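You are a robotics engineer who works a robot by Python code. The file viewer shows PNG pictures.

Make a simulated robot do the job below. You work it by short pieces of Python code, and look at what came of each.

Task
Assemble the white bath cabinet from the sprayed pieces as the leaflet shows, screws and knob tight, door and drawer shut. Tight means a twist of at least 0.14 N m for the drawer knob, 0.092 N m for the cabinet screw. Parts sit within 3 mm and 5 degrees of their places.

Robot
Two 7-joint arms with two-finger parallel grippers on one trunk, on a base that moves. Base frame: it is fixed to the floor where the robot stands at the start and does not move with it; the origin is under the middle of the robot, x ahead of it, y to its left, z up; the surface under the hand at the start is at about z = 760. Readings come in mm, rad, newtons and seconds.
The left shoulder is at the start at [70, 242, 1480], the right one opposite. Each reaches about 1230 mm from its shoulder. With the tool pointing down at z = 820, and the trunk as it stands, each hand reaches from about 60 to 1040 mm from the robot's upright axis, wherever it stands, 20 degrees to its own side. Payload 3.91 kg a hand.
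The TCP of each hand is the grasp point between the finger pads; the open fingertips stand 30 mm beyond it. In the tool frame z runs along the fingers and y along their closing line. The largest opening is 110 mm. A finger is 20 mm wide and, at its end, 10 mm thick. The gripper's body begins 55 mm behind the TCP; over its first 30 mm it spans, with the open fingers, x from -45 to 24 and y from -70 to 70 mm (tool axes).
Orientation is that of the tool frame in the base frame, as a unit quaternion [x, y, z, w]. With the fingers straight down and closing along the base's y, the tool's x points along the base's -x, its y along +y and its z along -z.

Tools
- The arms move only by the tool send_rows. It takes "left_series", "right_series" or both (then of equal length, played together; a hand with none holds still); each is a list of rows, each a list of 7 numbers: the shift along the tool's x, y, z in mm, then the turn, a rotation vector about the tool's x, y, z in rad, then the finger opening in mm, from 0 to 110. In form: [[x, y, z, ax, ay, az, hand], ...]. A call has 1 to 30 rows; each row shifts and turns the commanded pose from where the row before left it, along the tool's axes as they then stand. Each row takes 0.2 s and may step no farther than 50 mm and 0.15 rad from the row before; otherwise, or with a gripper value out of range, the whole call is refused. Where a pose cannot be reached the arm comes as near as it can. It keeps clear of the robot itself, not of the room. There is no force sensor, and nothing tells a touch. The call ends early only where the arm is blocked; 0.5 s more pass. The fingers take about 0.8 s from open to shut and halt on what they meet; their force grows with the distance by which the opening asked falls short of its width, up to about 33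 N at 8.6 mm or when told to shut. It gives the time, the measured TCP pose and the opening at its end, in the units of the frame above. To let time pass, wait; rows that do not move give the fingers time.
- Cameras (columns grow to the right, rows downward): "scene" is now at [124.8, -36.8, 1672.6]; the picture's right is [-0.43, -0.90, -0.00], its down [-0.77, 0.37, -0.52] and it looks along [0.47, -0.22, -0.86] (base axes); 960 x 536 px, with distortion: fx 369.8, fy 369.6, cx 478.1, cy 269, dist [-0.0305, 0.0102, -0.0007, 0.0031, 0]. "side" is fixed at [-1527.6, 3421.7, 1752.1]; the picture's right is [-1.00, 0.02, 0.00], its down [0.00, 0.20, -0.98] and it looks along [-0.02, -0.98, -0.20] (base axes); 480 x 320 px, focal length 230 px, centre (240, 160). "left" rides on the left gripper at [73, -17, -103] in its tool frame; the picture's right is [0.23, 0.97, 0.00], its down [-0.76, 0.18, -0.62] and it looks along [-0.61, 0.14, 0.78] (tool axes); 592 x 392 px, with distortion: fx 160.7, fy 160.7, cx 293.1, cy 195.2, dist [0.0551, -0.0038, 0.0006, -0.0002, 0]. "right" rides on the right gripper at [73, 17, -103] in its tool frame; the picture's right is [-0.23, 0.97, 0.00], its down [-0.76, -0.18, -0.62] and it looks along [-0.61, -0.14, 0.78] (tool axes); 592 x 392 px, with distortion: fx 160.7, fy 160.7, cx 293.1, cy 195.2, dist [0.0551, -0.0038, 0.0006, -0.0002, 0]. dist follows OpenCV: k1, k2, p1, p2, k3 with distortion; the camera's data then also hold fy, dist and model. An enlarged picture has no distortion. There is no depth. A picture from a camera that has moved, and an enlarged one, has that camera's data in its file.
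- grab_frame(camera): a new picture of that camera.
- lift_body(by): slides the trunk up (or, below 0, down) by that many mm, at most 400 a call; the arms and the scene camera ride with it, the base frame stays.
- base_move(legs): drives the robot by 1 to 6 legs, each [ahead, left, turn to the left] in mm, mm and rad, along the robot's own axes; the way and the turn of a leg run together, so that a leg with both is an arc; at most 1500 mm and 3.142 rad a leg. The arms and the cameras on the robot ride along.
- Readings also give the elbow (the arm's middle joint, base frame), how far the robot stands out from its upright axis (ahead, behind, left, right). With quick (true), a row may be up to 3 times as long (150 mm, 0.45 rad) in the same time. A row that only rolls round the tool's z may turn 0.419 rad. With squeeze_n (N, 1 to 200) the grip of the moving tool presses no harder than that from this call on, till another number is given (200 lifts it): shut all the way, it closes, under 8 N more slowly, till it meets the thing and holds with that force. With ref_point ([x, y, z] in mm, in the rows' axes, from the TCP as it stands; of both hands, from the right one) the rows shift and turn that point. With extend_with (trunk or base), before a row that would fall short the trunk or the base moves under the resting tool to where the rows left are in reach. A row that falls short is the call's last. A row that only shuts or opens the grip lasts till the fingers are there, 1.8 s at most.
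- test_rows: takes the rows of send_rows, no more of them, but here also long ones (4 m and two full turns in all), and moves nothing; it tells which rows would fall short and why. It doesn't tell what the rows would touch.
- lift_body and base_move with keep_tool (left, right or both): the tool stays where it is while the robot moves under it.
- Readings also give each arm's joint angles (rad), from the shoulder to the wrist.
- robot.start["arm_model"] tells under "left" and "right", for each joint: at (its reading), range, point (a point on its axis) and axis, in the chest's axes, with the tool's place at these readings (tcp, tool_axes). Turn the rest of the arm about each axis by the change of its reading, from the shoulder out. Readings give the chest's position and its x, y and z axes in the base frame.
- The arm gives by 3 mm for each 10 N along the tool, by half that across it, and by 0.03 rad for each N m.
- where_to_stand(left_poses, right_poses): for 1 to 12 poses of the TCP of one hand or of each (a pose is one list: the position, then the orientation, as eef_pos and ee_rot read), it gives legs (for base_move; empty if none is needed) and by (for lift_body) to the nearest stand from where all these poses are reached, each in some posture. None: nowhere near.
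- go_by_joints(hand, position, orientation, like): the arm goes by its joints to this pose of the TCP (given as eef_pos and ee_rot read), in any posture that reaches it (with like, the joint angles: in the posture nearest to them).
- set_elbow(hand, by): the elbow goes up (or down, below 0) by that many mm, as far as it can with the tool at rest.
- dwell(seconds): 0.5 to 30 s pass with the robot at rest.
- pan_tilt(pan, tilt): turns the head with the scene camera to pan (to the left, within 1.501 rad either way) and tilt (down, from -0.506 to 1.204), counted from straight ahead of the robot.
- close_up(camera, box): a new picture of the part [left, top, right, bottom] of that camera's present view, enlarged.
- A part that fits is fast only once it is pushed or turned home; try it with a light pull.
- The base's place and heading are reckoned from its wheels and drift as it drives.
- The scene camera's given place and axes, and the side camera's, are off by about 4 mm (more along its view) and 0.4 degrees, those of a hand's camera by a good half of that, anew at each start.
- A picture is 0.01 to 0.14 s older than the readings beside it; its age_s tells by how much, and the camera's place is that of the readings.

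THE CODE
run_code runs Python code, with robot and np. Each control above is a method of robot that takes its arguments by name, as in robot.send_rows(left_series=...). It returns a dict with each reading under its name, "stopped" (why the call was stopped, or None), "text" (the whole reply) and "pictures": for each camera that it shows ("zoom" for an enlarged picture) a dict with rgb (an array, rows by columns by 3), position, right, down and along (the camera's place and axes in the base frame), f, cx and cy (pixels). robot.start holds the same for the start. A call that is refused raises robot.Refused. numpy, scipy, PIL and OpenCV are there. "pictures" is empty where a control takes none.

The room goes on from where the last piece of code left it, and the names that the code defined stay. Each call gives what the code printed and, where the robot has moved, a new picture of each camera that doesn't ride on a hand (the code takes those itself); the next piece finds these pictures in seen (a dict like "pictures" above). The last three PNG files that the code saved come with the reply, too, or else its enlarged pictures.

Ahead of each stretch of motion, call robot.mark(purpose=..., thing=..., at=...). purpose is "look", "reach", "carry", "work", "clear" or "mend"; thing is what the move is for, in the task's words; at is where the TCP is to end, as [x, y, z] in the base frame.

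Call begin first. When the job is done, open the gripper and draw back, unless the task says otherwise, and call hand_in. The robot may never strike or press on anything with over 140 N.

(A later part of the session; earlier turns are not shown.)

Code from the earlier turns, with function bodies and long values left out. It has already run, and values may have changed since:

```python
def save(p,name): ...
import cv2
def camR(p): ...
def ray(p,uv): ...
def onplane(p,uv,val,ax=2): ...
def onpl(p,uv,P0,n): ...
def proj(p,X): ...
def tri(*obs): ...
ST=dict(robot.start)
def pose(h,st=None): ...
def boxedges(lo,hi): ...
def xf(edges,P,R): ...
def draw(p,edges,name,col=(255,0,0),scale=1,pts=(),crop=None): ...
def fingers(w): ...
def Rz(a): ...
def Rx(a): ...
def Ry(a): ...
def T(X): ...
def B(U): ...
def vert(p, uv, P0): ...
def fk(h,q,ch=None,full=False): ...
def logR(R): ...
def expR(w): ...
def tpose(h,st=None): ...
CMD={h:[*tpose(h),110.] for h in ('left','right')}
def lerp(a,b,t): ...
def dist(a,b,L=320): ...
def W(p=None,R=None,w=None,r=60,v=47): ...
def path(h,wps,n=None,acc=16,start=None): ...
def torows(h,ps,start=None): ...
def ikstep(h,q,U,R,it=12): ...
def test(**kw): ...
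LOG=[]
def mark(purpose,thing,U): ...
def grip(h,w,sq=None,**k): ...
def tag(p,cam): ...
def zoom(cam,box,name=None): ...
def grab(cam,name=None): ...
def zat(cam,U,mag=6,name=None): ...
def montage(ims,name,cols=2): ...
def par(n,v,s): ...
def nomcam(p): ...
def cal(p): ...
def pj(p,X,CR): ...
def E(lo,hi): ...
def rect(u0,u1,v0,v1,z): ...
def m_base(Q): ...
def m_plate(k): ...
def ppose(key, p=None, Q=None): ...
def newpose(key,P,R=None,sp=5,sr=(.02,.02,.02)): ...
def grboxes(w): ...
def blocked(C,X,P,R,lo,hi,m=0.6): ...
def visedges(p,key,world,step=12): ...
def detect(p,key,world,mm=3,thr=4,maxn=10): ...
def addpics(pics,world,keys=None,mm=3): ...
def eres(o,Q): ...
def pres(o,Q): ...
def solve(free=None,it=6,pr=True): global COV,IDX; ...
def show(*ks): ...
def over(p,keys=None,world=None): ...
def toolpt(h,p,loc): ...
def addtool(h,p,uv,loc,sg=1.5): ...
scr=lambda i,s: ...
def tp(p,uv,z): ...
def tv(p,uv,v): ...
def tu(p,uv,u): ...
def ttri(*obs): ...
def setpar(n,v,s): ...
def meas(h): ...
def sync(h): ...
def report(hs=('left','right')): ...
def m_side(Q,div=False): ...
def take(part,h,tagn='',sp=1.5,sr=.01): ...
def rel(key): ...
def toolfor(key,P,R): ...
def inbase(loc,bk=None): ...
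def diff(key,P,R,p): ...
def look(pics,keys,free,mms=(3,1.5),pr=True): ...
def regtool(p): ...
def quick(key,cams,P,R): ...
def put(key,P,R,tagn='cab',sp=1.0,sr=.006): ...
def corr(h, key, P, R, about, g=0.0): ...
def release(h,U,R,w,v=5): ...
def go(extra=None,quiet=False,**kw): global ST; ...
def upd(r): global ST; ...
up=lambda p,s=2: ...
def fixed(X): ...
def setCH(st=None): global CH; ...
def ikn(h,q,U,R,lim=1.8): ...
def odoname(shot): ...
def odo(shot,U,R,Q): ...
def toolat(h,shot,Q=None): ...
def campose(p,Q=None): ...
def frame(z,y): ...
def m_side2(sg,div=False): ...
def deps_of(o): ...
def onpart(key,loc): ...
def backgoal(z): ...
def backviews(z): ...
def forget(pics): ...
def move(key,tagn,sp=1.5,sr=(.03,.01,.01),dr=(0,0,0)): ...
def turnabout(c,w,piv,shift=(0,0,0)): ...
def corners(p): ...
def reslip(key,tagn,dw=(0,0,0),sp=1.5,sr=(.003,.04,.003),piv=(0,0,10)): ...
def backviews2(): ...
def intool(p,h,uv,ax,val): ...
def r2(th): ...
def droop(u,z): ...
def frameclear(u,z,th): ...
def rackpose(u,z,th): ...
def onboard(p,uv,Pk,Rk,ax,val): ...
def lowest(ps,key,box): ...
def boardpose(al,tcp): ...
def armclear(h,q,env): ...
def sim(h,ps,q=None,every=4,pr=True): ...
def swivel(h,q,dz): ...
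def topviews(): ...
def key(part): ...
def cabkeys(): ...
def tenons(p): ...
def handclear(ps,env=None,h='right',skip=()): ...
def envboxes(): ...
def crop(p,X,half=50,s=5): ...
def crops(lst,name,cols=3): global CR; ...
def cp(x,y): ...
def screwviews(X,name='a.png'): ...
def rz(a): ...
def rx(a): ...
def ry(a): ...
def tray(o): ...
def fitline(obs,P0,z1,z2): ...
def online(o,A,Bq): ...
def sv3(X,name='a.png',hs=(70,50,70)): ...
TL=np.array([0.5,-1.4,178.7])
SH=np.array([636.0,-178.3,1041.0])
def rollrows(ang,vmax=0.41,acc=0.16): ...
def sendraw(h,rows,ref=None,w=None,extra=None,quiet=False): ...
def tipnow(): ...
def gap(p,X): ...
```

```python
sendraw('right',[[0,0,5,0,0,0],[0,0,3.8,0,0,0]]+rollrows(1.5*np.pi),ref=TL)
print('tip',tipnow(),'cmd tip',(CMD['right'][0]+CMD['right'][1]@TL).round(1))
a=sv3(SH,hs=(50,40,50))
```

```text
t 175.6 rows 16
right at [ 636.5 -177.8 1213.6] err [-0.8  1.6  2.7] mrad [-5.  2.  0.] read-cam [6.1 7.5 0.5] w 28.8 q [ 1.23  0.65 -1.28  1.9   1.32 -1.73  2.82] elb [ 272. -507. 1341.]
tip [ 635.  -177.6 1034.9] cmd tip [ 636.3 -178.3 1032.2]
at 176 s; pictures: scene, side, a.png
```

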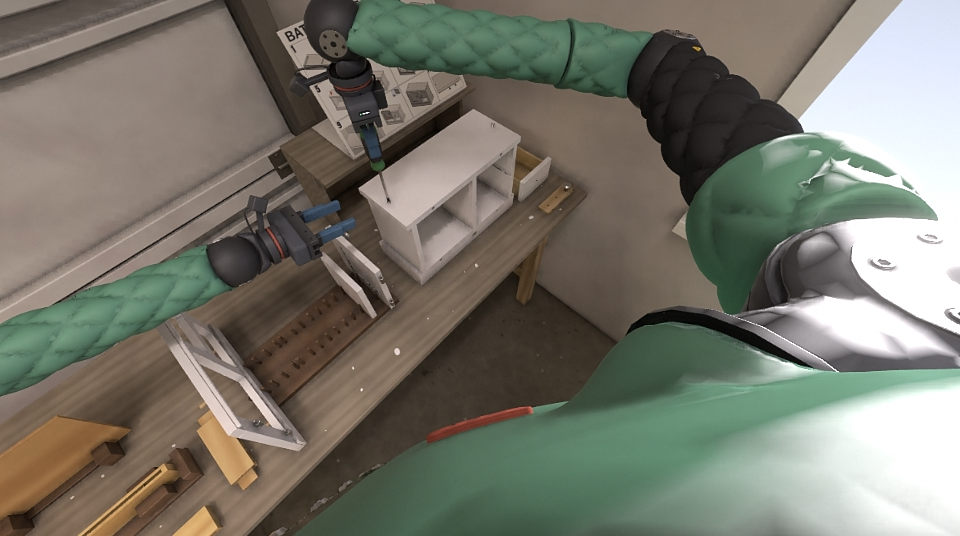

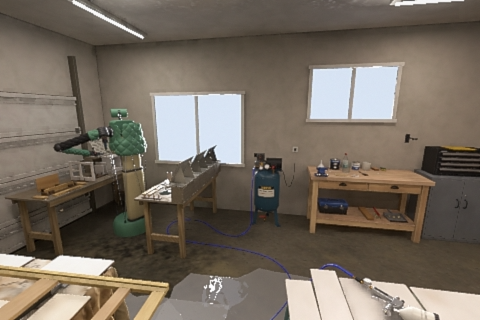

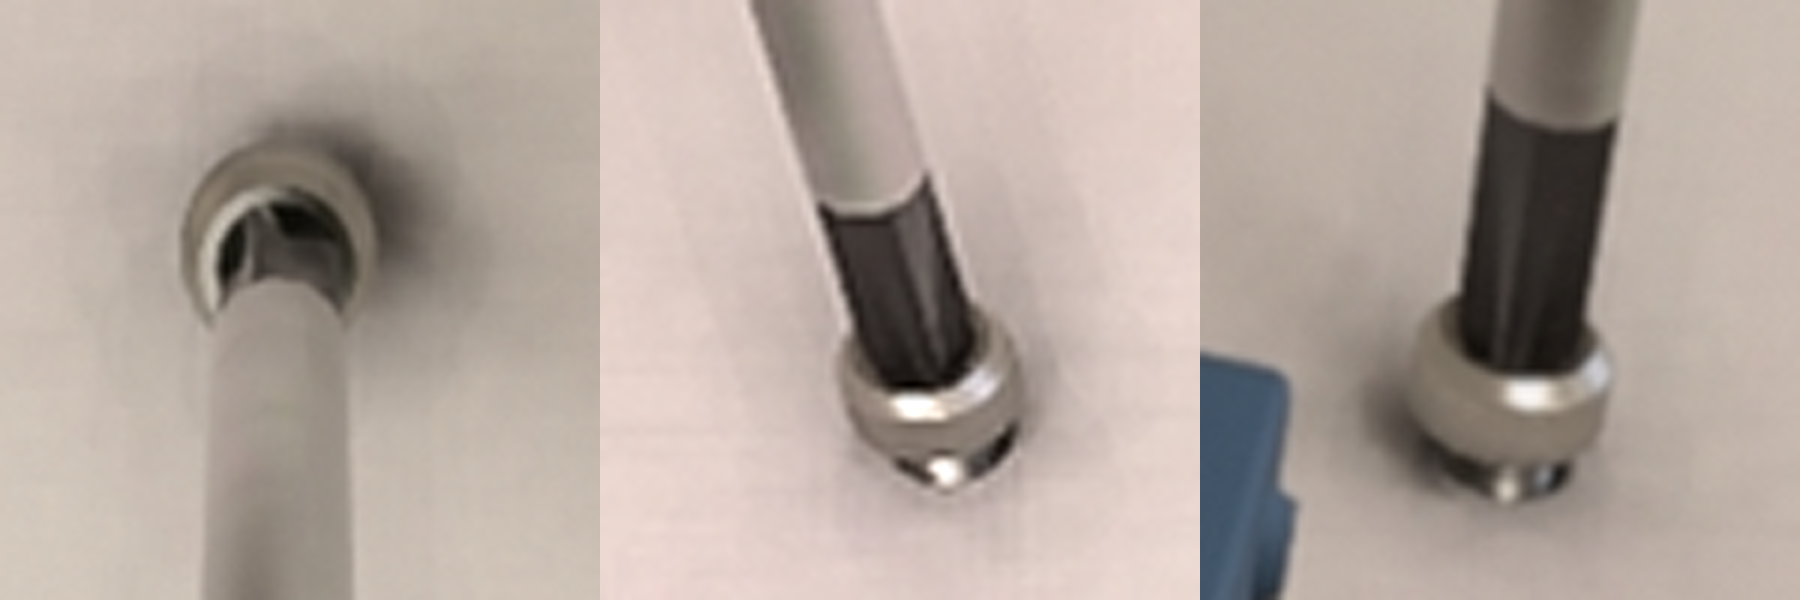

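```python
def stroke(ang=1.5*np.pi,back=1.5*np.pi,feed=1.5,lift=7.5):
    sendraw('right',[[0,0,-lift,0,0,0]]+rollrows(-back,acc=0.2),ref=TL,quiet=True)
    t=tipnow();c=CMD['right'][0]+CMD['right'][1]@TL;print('tip above',t,'cmd',c.round(1))
    assert np.linalg.norm(t[:2]-SH[:2])<2.2
    sendraw('right',[[0,0,5,0,0,0],[0,0,lift-5+feed,0,0,0]]+rollrows(ang),ref=TL)
    print('tip',tipnow(),'cmd tip',(CMD['right'][0]+CMD['right'][1]@TL).round(1))
SH=np.array([635.8,-177.9,1039.])
stroke()
a=sv3(SH,hs=(50,40,50))
```

```text
tip above [ 636.6 -177.7 1039.7] cmd [ 636.3 -178.3 1039.7]
t 182.4 rows 16
right at [ 636.2 -177.7 1212.7] err [-1.2  1.6  3.3] mrad [-5. -1.  3.] read-cam [ 6.6  6.3 -0.1] w 28.8 q [ 1.22  0.65 -1.28  1.91  1.31 -1.73  2.82] elb [ 269. -510. 1338.]
tip [ 635.3 -177.6 1034. ] cmd tip [ 636.3 -178.3 1030.7]
at 182 s; pictures: scene, side, a.png
```

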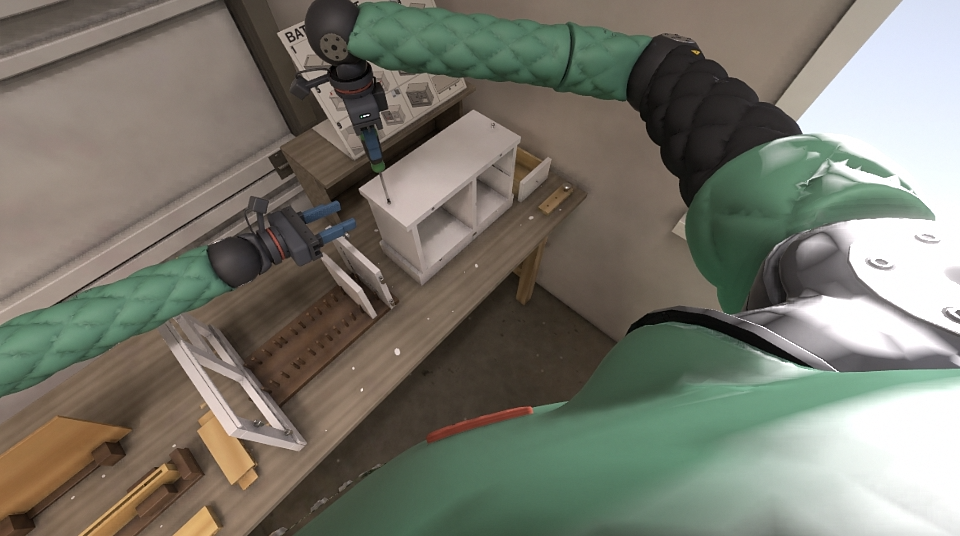

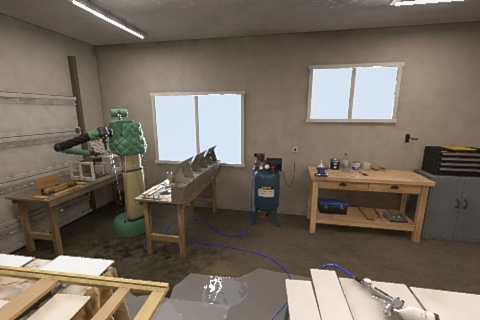

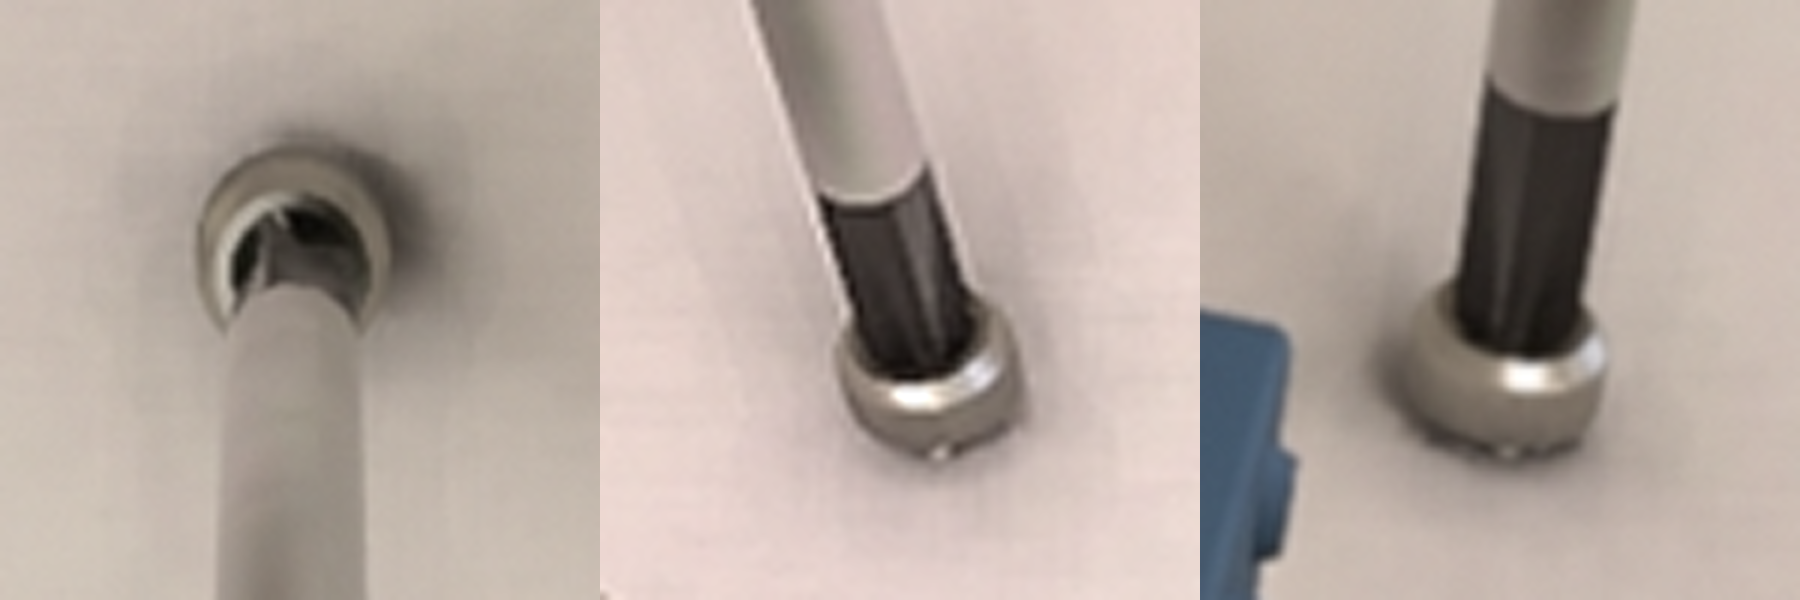

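```python
from scipy.spatial.transform import Rotation as Ro
def rdyaw(S=None,h='right'):
    S=S or ST;R=Ro.from_quat(S[h+'_ee_rot']).as_matrix();return np.arctan2(R[1,0],R[0,0])
for S in LOG[-9:]: print(S['t'],round(rdyaw(S),4),np.round(S['right_joint angles'],3),S['right_eef_pos'],S['right_width'])
y_ref=rdyaw();Rc_ref=CMD['right'][1].copy();Rm_ref=meas('right')[1].copy()
def twist():
    dc=logR(CMD['right'][1]@Rc_ref.T)[2];dr=(rdyaw()-y_ref-dc+np.pi)%(2*np.pi)-np.pi
    dm=logR(meas('right')[1]@CMD['right'][1].T)[2]
    print('lag read %.1f mrad, cam %.1f mrad, z read %.1f, w %.1f, J7 %.3f'%(1000*dr,1000*dm,ST['right_eef_pos'][2],ST['right_width'],ST['right_joint angles'][6]))
stroke(ang=3.5,feed=1.3);twist()
a=sv3(SH,hs=(50,40,50))
```

```text
161.6 -0.1944 [ 1.46  0.68 -1.54  1.92  1.47 -1.55 -2.28] [593.4, -298.9, 1233.4] 28.8
163.0 -0.4827 [ 1.45  0.68 -1.55  1.92  1.46 -1.55 -2.  ] [592.2, -299.6, 1221.5] 28.8
164.0 -0.4827 [ 1.45  0.68 -1.55  1.91  1.45 -1.55 -2.  ] [592.7, -299.9, 1216.6] 28.8
166.3 -2.8849 [ 1.35  0.67 -1.44  1.91  1.4  -1.62  0.39] [594.2, -297.2, 1215.4] 28.8
168.4 0.947 [ 1.23  0.65 -1.29  1.9   1.33 -1.72  2.82] [595.0, -300.0, 1216.0] 28.8
171.8 -0.6176 [ 1.42  0.68 -1.52  1.91  1.44 -1.56 -1.86] [593.2, -299.0, 1219.3] 28.8
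175.6 0.947 [ 1.23  0.65 -1.28  1.9   1.32 -1.73  2.82] [594.2, -298.1, 1214.1] 28.8
178.8 -0.6176 [ 1.43  0.68 -1.53  1.91  1.44 -1.56 -1.86] [593.3, -298.7, 1217.1] 28.8
182.4 0.9497 [ 1.22  0.65 -1.28  1.91  1.31 -1.73  2.82] [594.2, -299.2, 1212.6] 28.8
tip above [ 636.5 -177.9 1037.6] cmd [ 636.3 -178.3 1038.2]
t 188.9 rows 13
right at [ 638.2 -177.3 1211.8] err [0.6 0.3 3.7] mrad [-6.  1.  5.] read-cam [5.3 6.7 0.1] w 28.8 q [ 1.27  0.65 -1.35  1.9   1.35 -1.68  1.61] elb [ 271. -507. 1360.]
tip [ 636.8 -179.  1033.1] cmd tip [ 636.3 -178.3 1029.4]
lag read 1.3 mrad, cam 4.6 mrad, z read 1211.9, w 28.8, J7 1.614
at 189 s; pictures: scene, side, a.png
```

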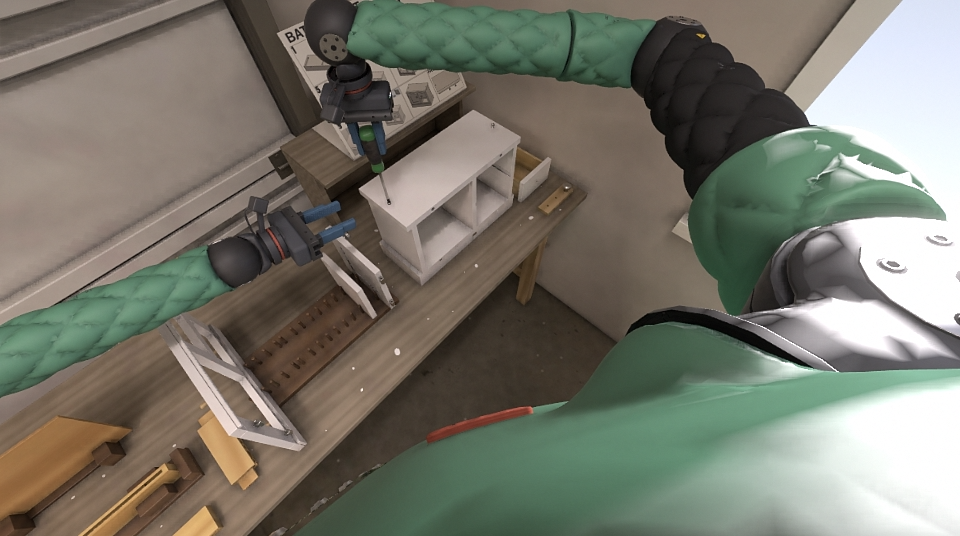

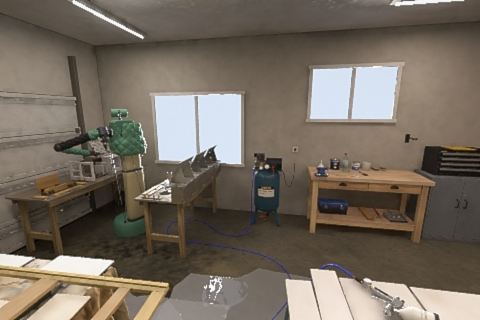

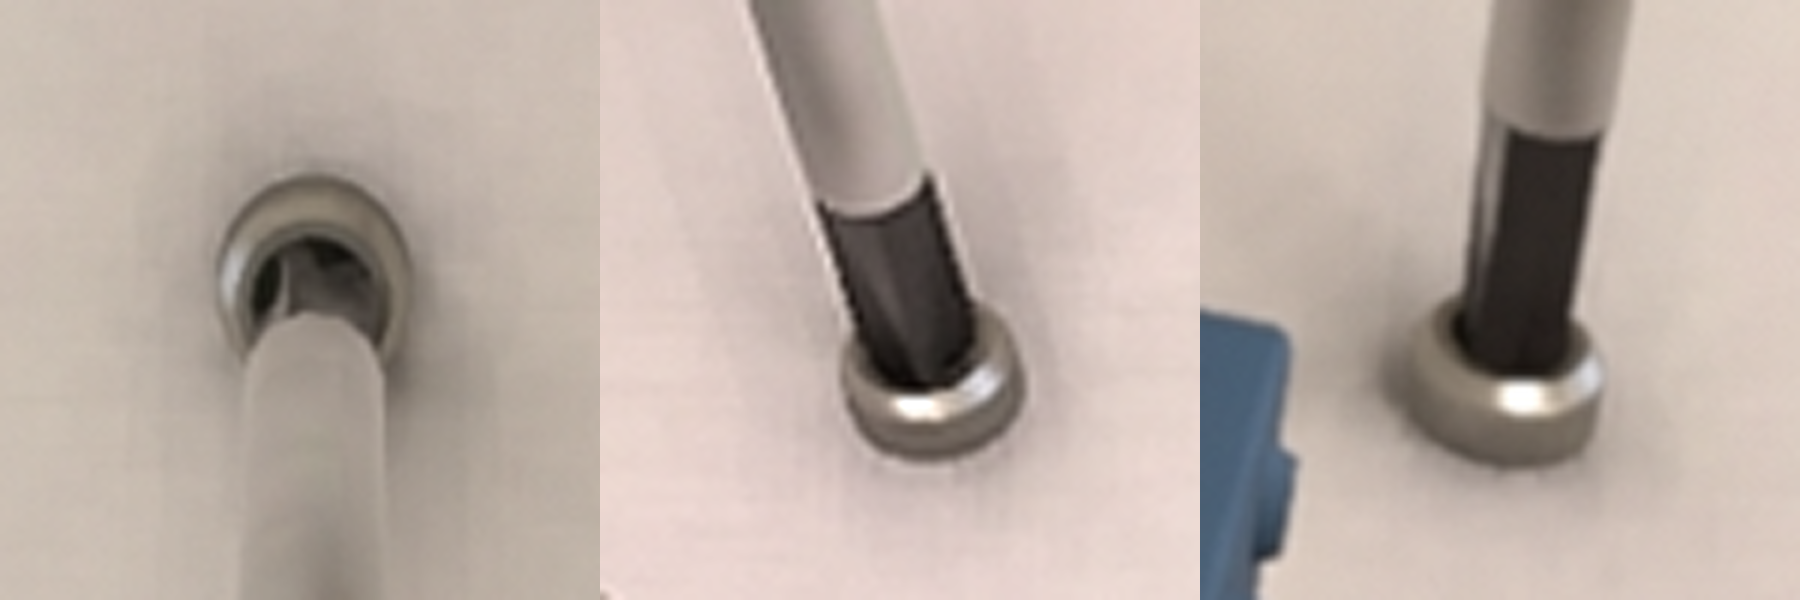

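```python
def fixedviews():
    return zoom('right',[240,120,352,194])['rgb'],zoom('right',[246,40,345,106])['rgb']
def tipcrop():
    U,R=meas('right');X=U+R@TL;return crop(zat('right',X,6),X,35,6)[0],crop(zat('left',SH,6),SH+[0,0,-3],42,5)[0]
hv0=zoom('right',[225,130,365,223])['rgb'];strip=[tipcrop()]
def step(ang,dz=0):
    sendraw('right',([[0,0,dz,0,0,0]] if dz else [])+rollrows(ang),ref=TL,quiet=True);twist();strip.append(tipcrop())
def showstrip():
    s=strip[-4:];montage([x[0] for x in s]+[x[1] for x in s],'a.png',len(s))
    hv=zoom('right',[225,130,365,223])['rgb'];montage([hv0,hv,np.clip(128+3*(hv.astype(int)-hv0),0,255).astype(np.uint8)],'b.png',3)
step(0.6);step(0.6);showstrip()
```

```text
lag read 0.3 mrad, cam 6.0 mrad, z read 1211.2, w 28.8, J7 2.206
lag read 5.5 mrad, cam 10.8 mrad, z read 1210.9, w 28.8, J7 2.787
at 191 s; pictures: scene, side, a.png, b.png
```

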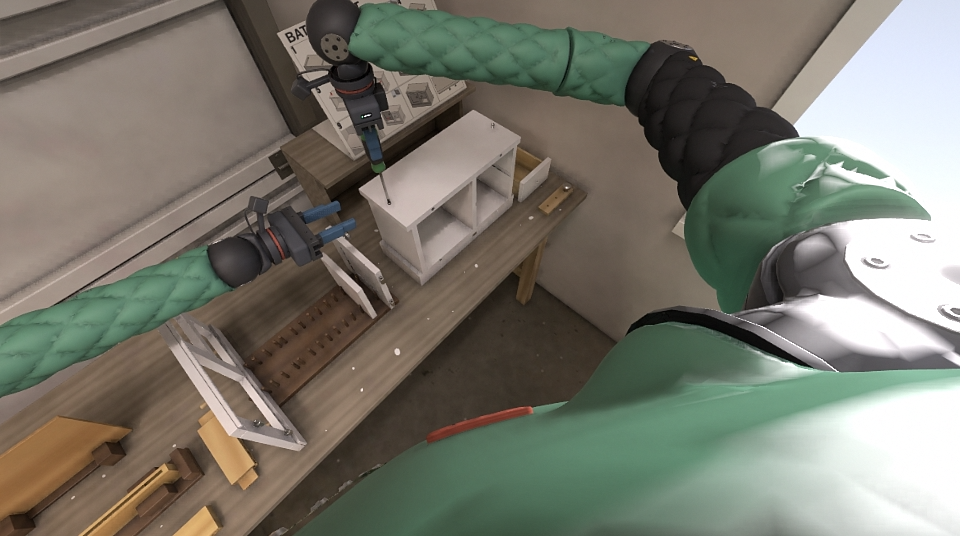

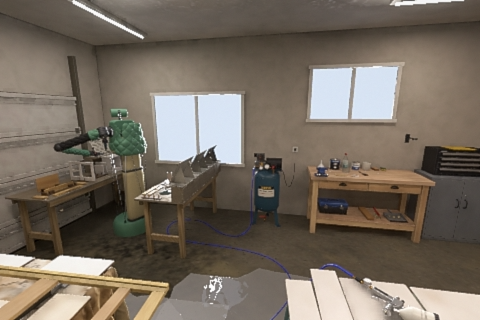

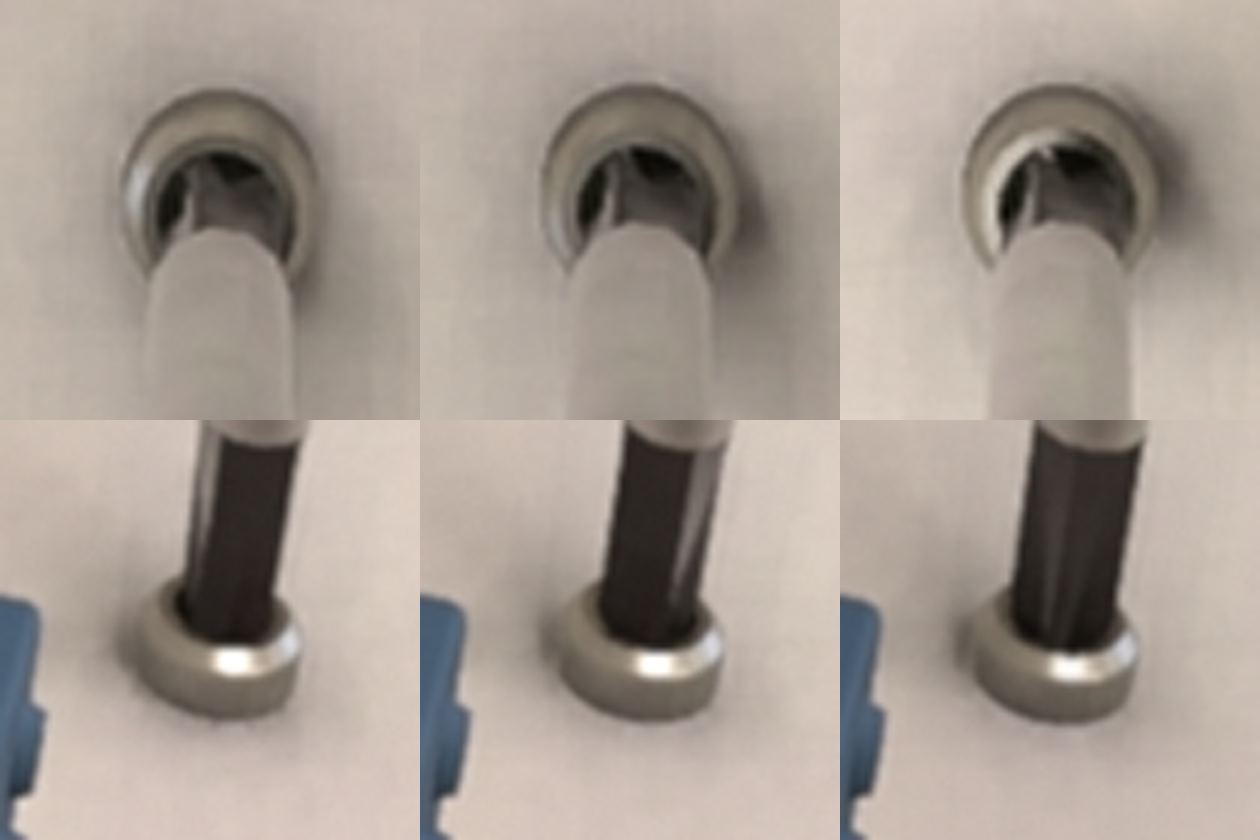

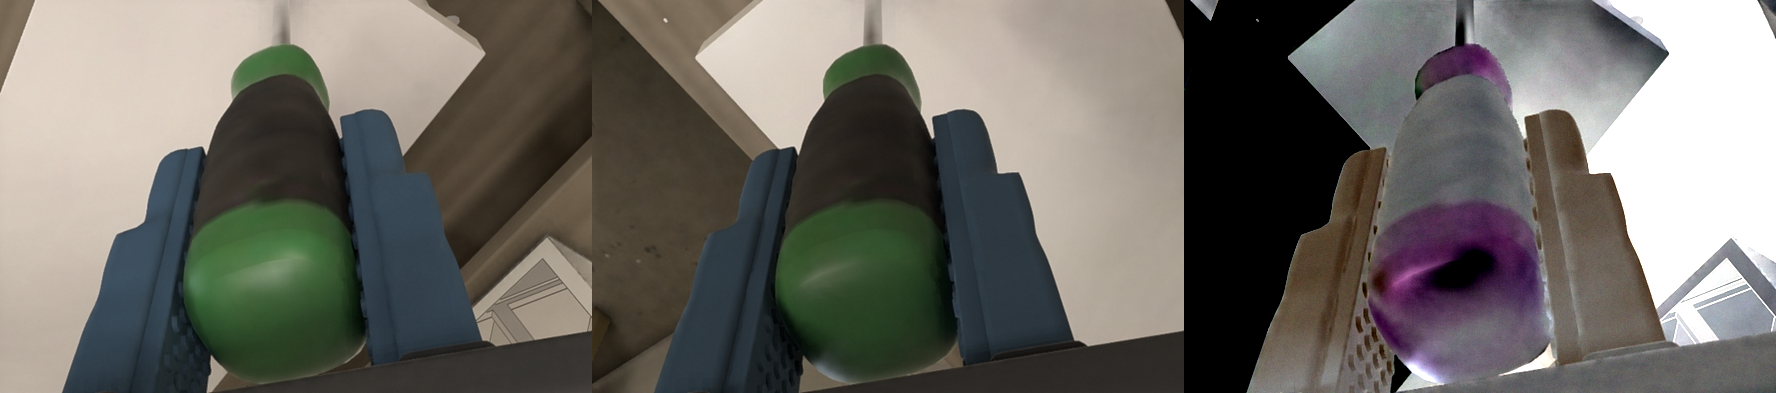

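```python
print(ST['right_ee_rot'],ST['right_joint angles'])
hv0=zoom('right',[225,130,365,223])['rgb']
step(0.12);showstrip();print(ST['right_ee_rot'],ST['right_joint angles'])
```

```text
[0.885, 0.465, -0.001, -0.002] [1.194, 0.641, -1.251, 1.902, 1.307, -1.742, 2.787]
lag read 1.1 mrad, cam 6.9 mrad, z read 1211.0, w 28.8, J7 2.911
[0.912, 0.409, -0.003, -0.003] [1.194, 0.639, -1.25, 1.899, 1.309, -1.749, 2.911]
at 191 s; pictures: scene, side, a.png, b.png
```

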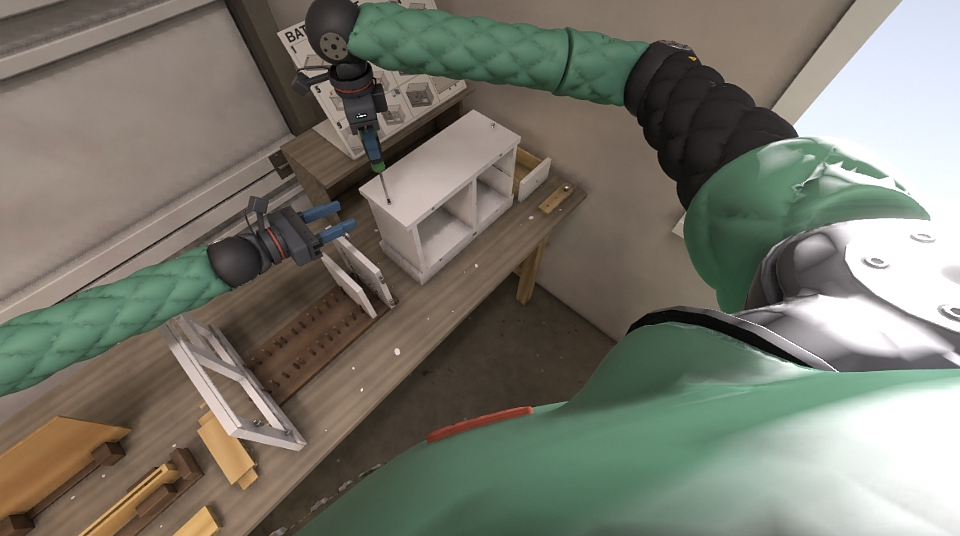

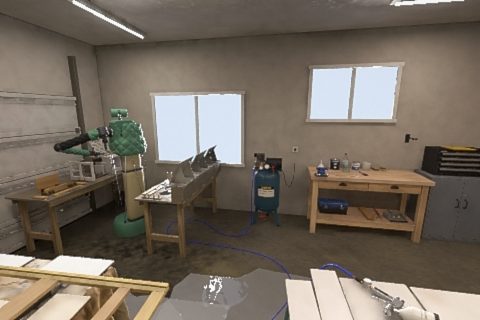

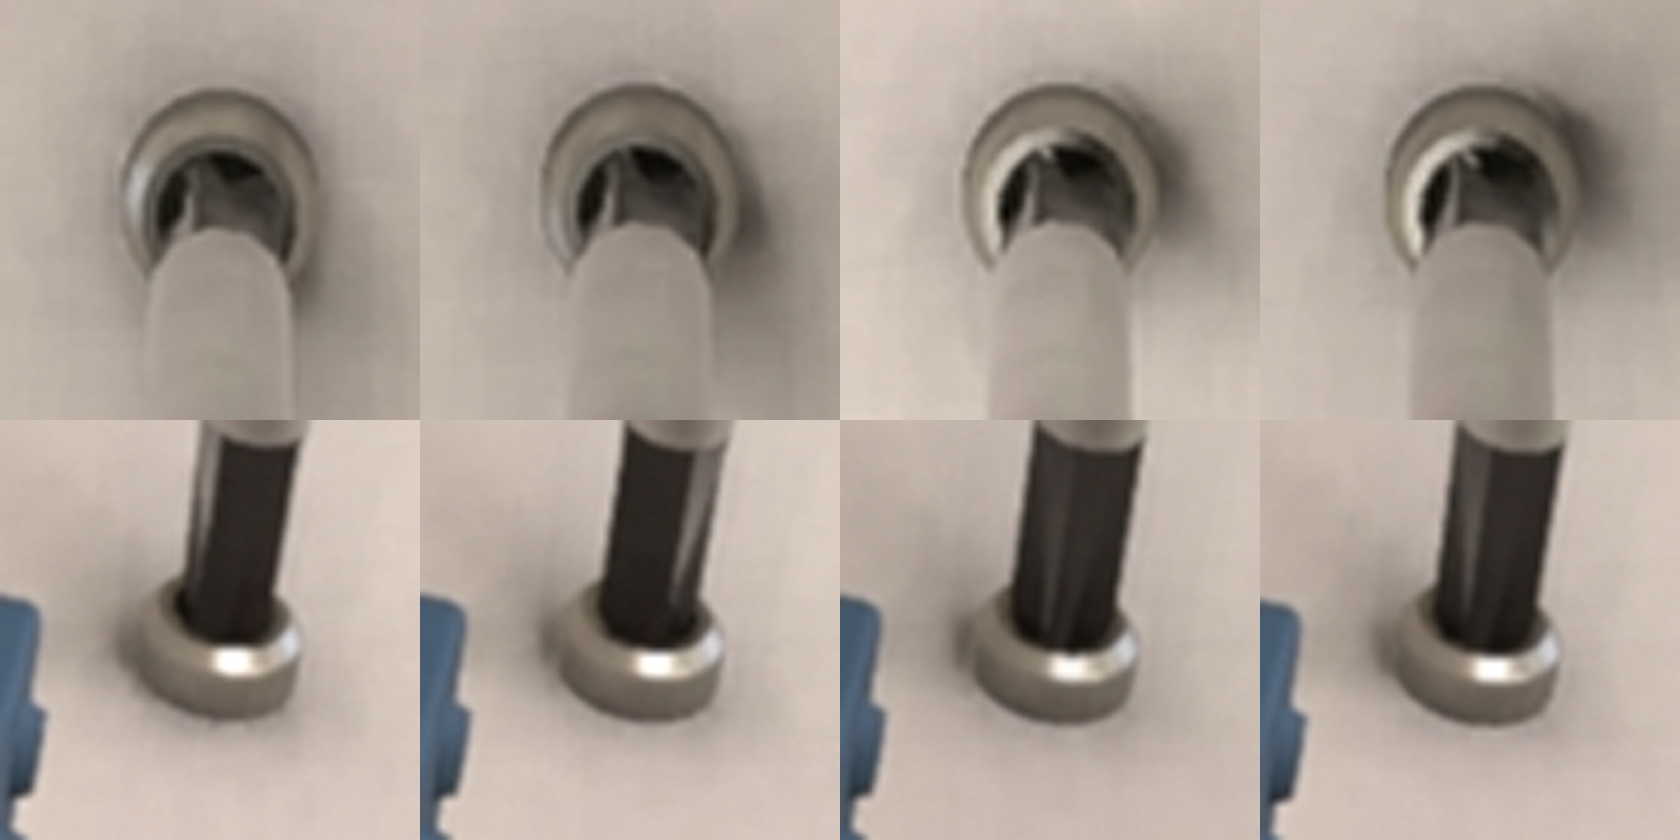

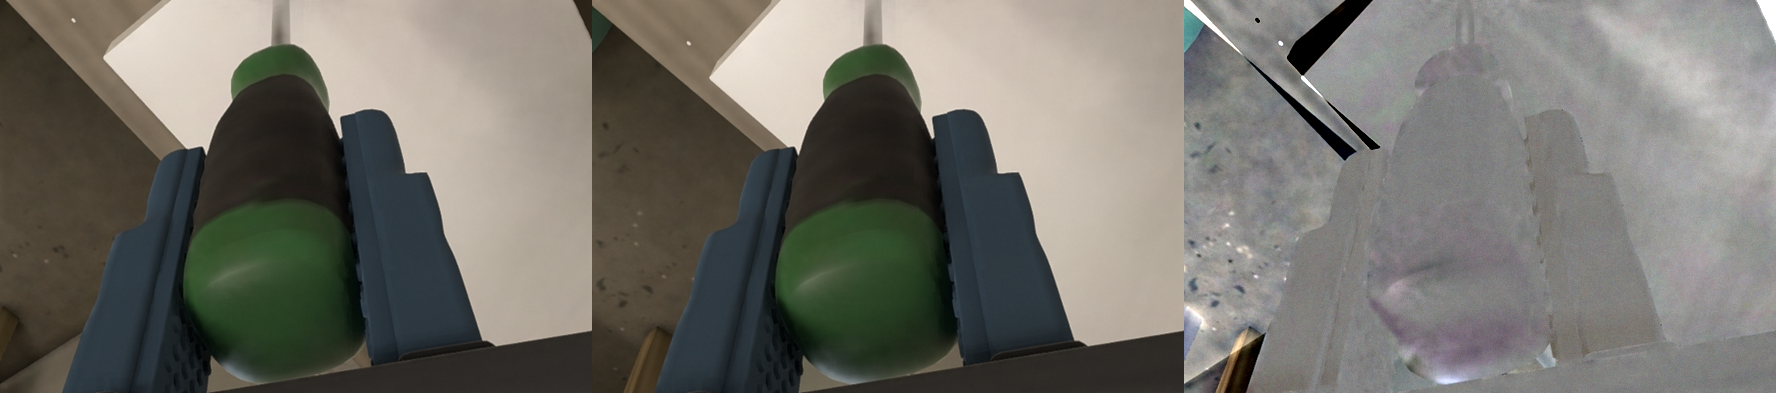

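```python
stroke(ang=0.45,back=np.pi,feed=1.0);twist();strip.append(tipcrop())
showstrip()
```

```text
tip above [ 636.5 -176.9 1037. ] cmd [ 636.3 -178.3 1036.9]
t 195.3 rows 5
right at [ 636.5 -175.8 1210.4] err [0.5 1.1 3.3] mrad [-6. -2. 13.] read-cam [5.  8.  0.3] w 28.8 q [ 1.33  0.66 -1.42  1.91  1.38 -1.64  0.25] elb [ 276. -517. 1383.]
tip [ 637.3 -178.2 1031.7] cmd tip [ 636.3 -178.3 1028.4]
lag read 8.6 mrad, cam 13.0 mrad, z read 1210.7, w 28.8, J7 0.251
at 195 s; pictures: scene, side, a.png, b.png
```

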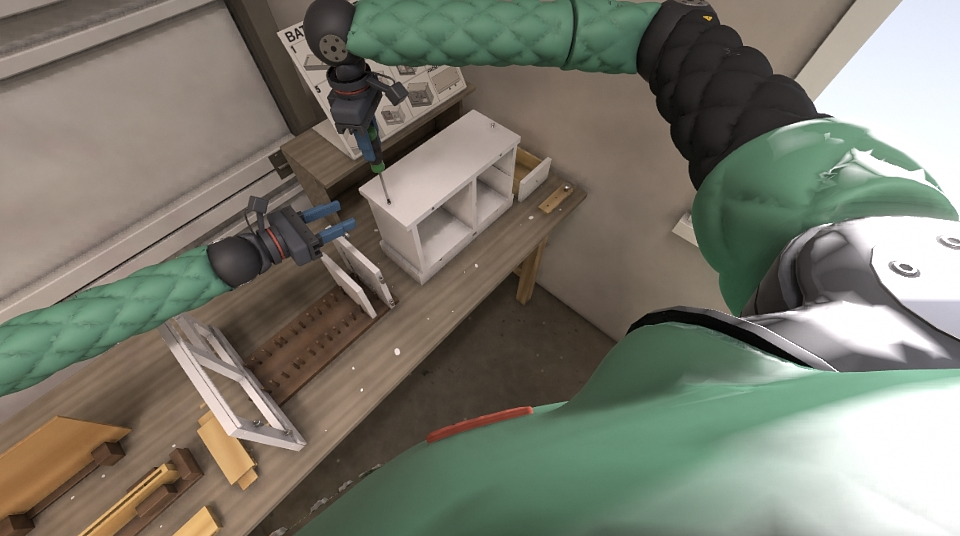

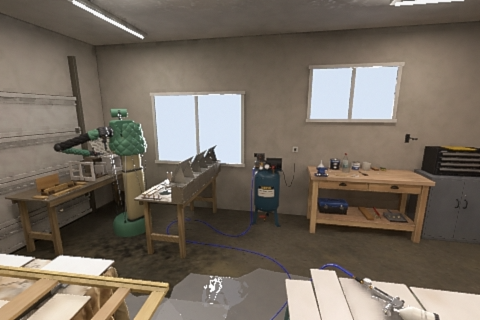

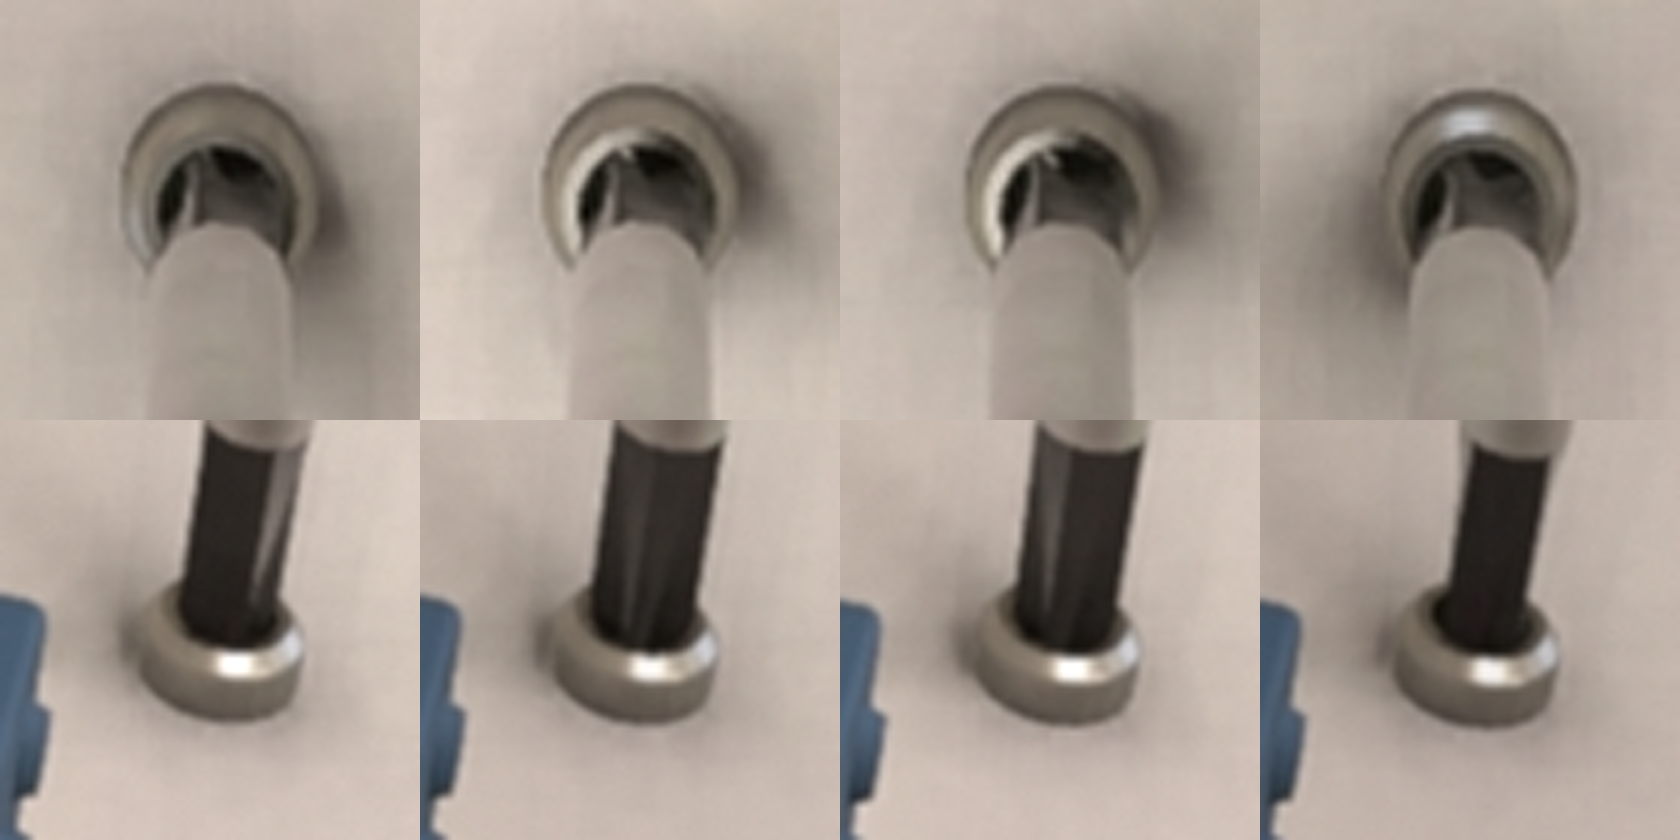

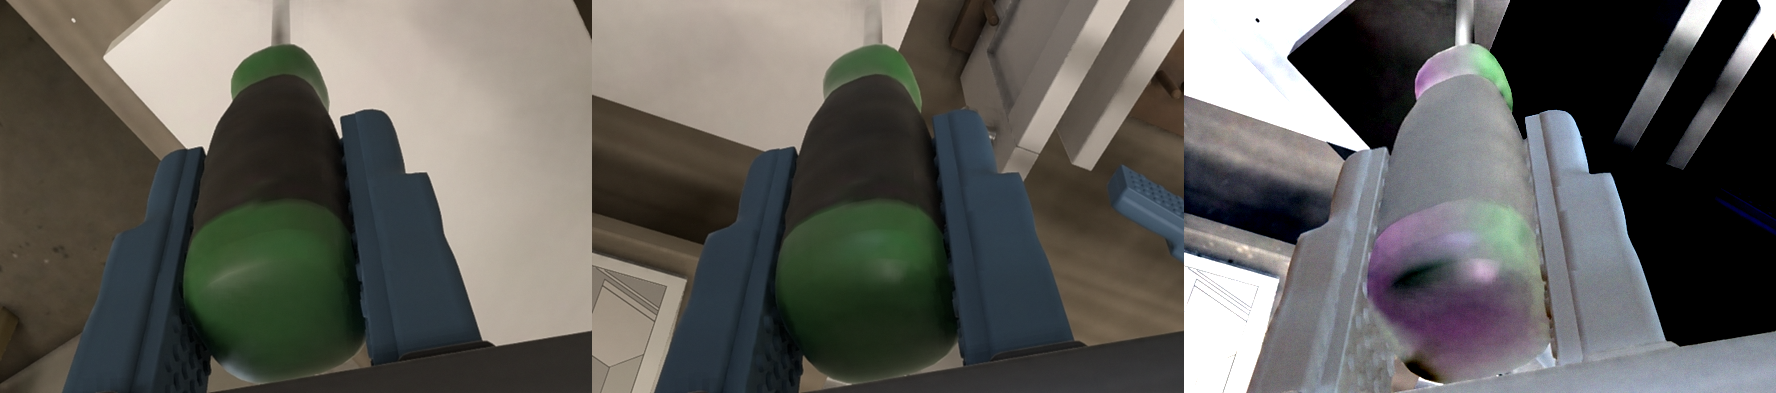

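```python
hv0=zoom('right',[225,130,365,223])['rgb']
def hshift():
    hv=zoom('right',[225,130,365,223])['rgb']
    def f(im):
        x=im.astype(np.float32);g=(x[...,1]-x[...,0])/(x.sum(-1)+20);return cv2.GaussianBlur(g,(0,0),1.5)
    A=f(hv0)[185:225,215:335];Bq=f(hv)[185:225,215:335];M=np.eye(2,3,dtype=np.float32)
    try: cv2.findTransformECC(A,Bq,M,cv2.MOTION_TRANSLATION,(3,100,1e-6),None,1)
    except Exception as e: print('ecc fail')
    return M[:,2].round(2)
for i in range(3):
    step(0.3);print('handle shift px',hshift())
    dr=(rdyaw()-y_ref-logR(CMD['right'][1]@Rc_ref.T)[2]+np.pi)%(2*np.pi)-np.pi
    if dr>0.013 or abs(hshift()[0])>1.5: break
showstrip()
```

```text
lag read 6.0 mrad, cam 11.0 mrad, z read 1210.7, w 28.8, J7 0.548
handle shift px [-0.3  -0.02]
lag read 11.6 mrad, cam 16.9 mrad, z read 1210.7, w 28.8, J7 0.843
handle shift px [-0.69  0.14]
lag read 10.7 mrad, cam 16.7 mrad, z read 1210.6, w 28.8, J7 1.134
handle shift px [-1.22  0.23]
at 198 s; pictures: scene, side, a.png, b.png
```

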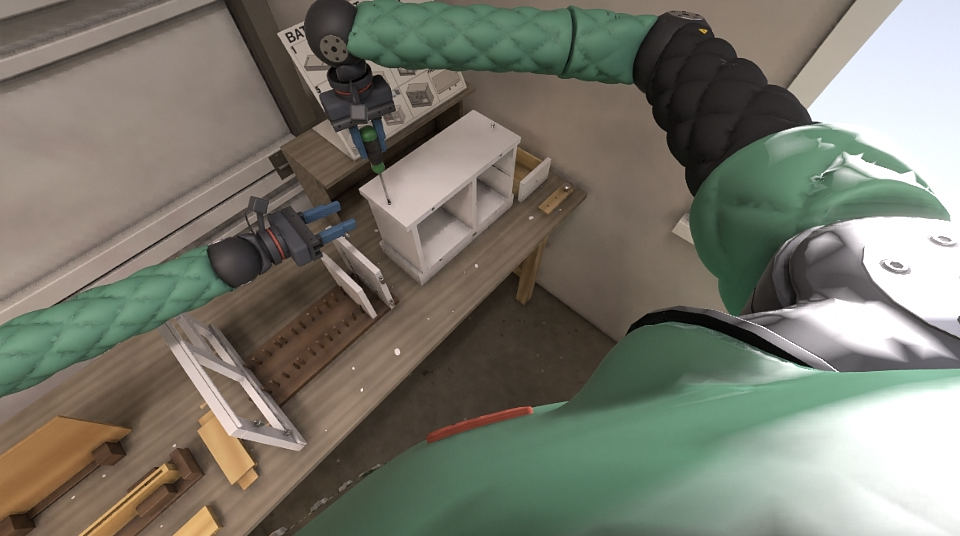

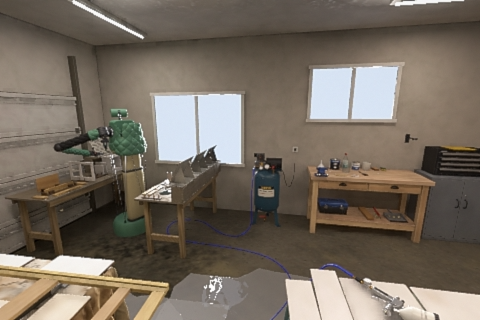

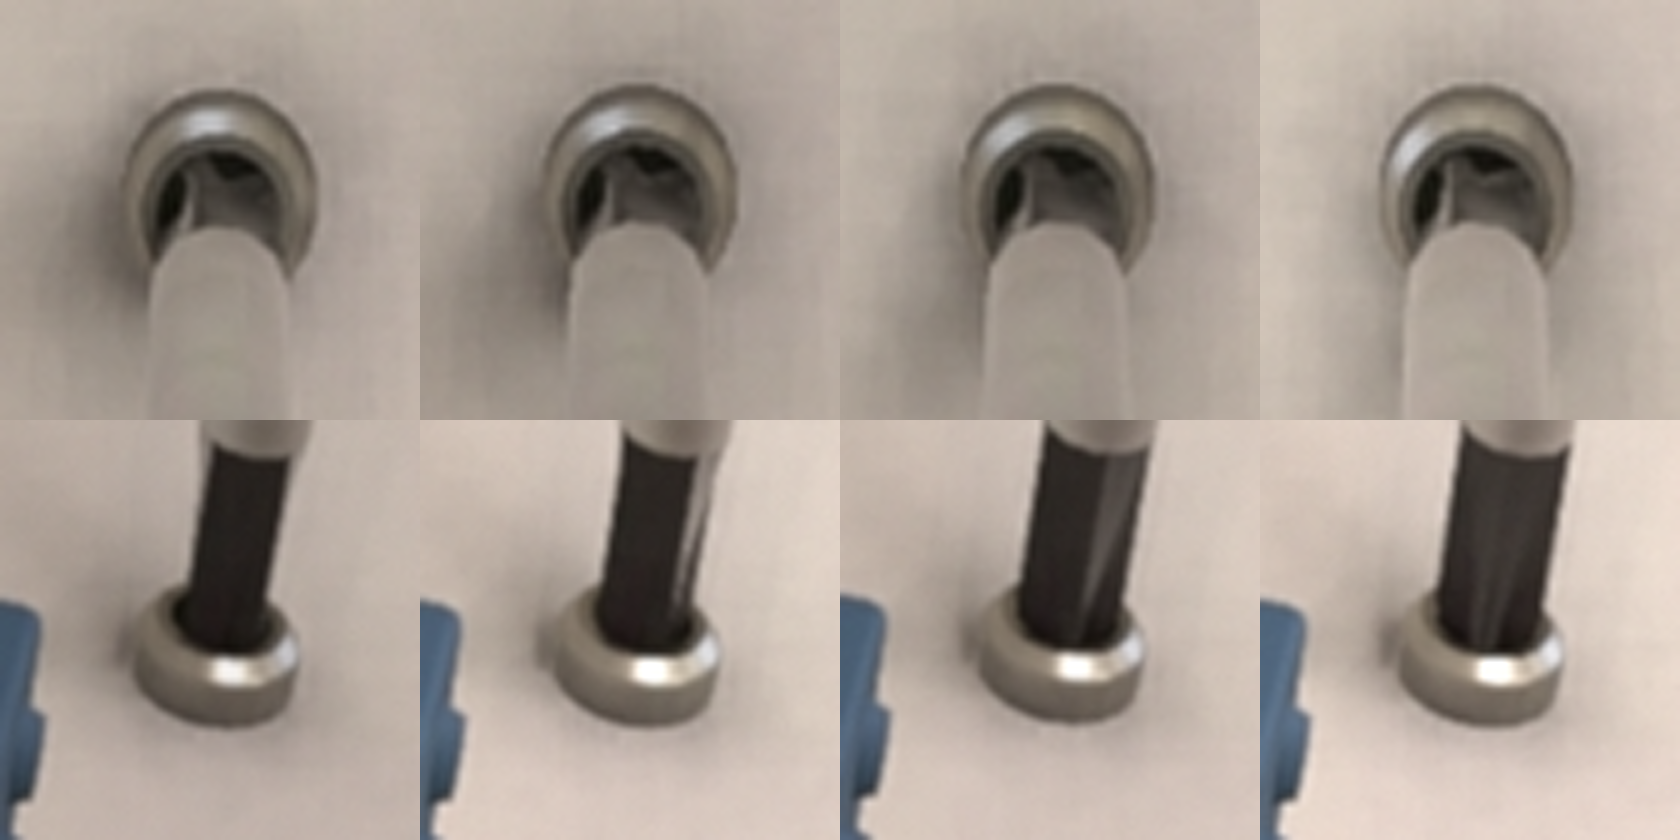

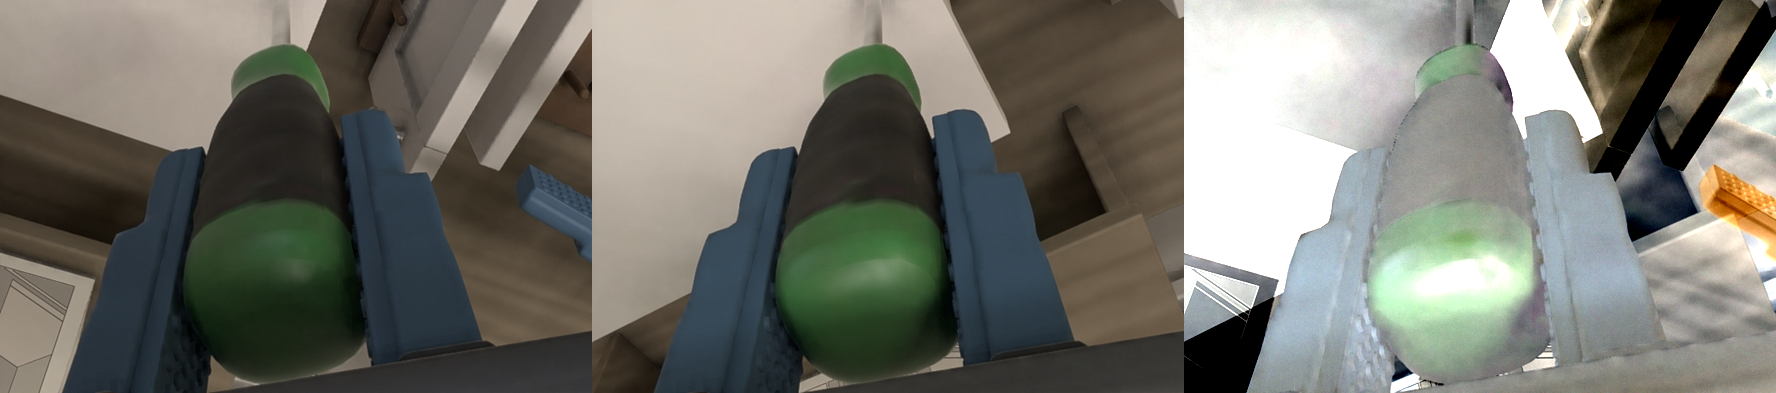

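```python
def br(im,g=0.5): return (255*(im/255.)**g).astype(np.uint8)
ims=[cv2.resize(br(s[0][100:290,110:320]),None,fx=2,fy=2,interpolation=cv2.INTER_CUBIC) for s in strip]
montage(ims,'a.png',4)
pL0=zat('left',SH,6,'b.png');print(len(strip))
```

```text
8
at 198 s; pictures: a.png, b.png
```

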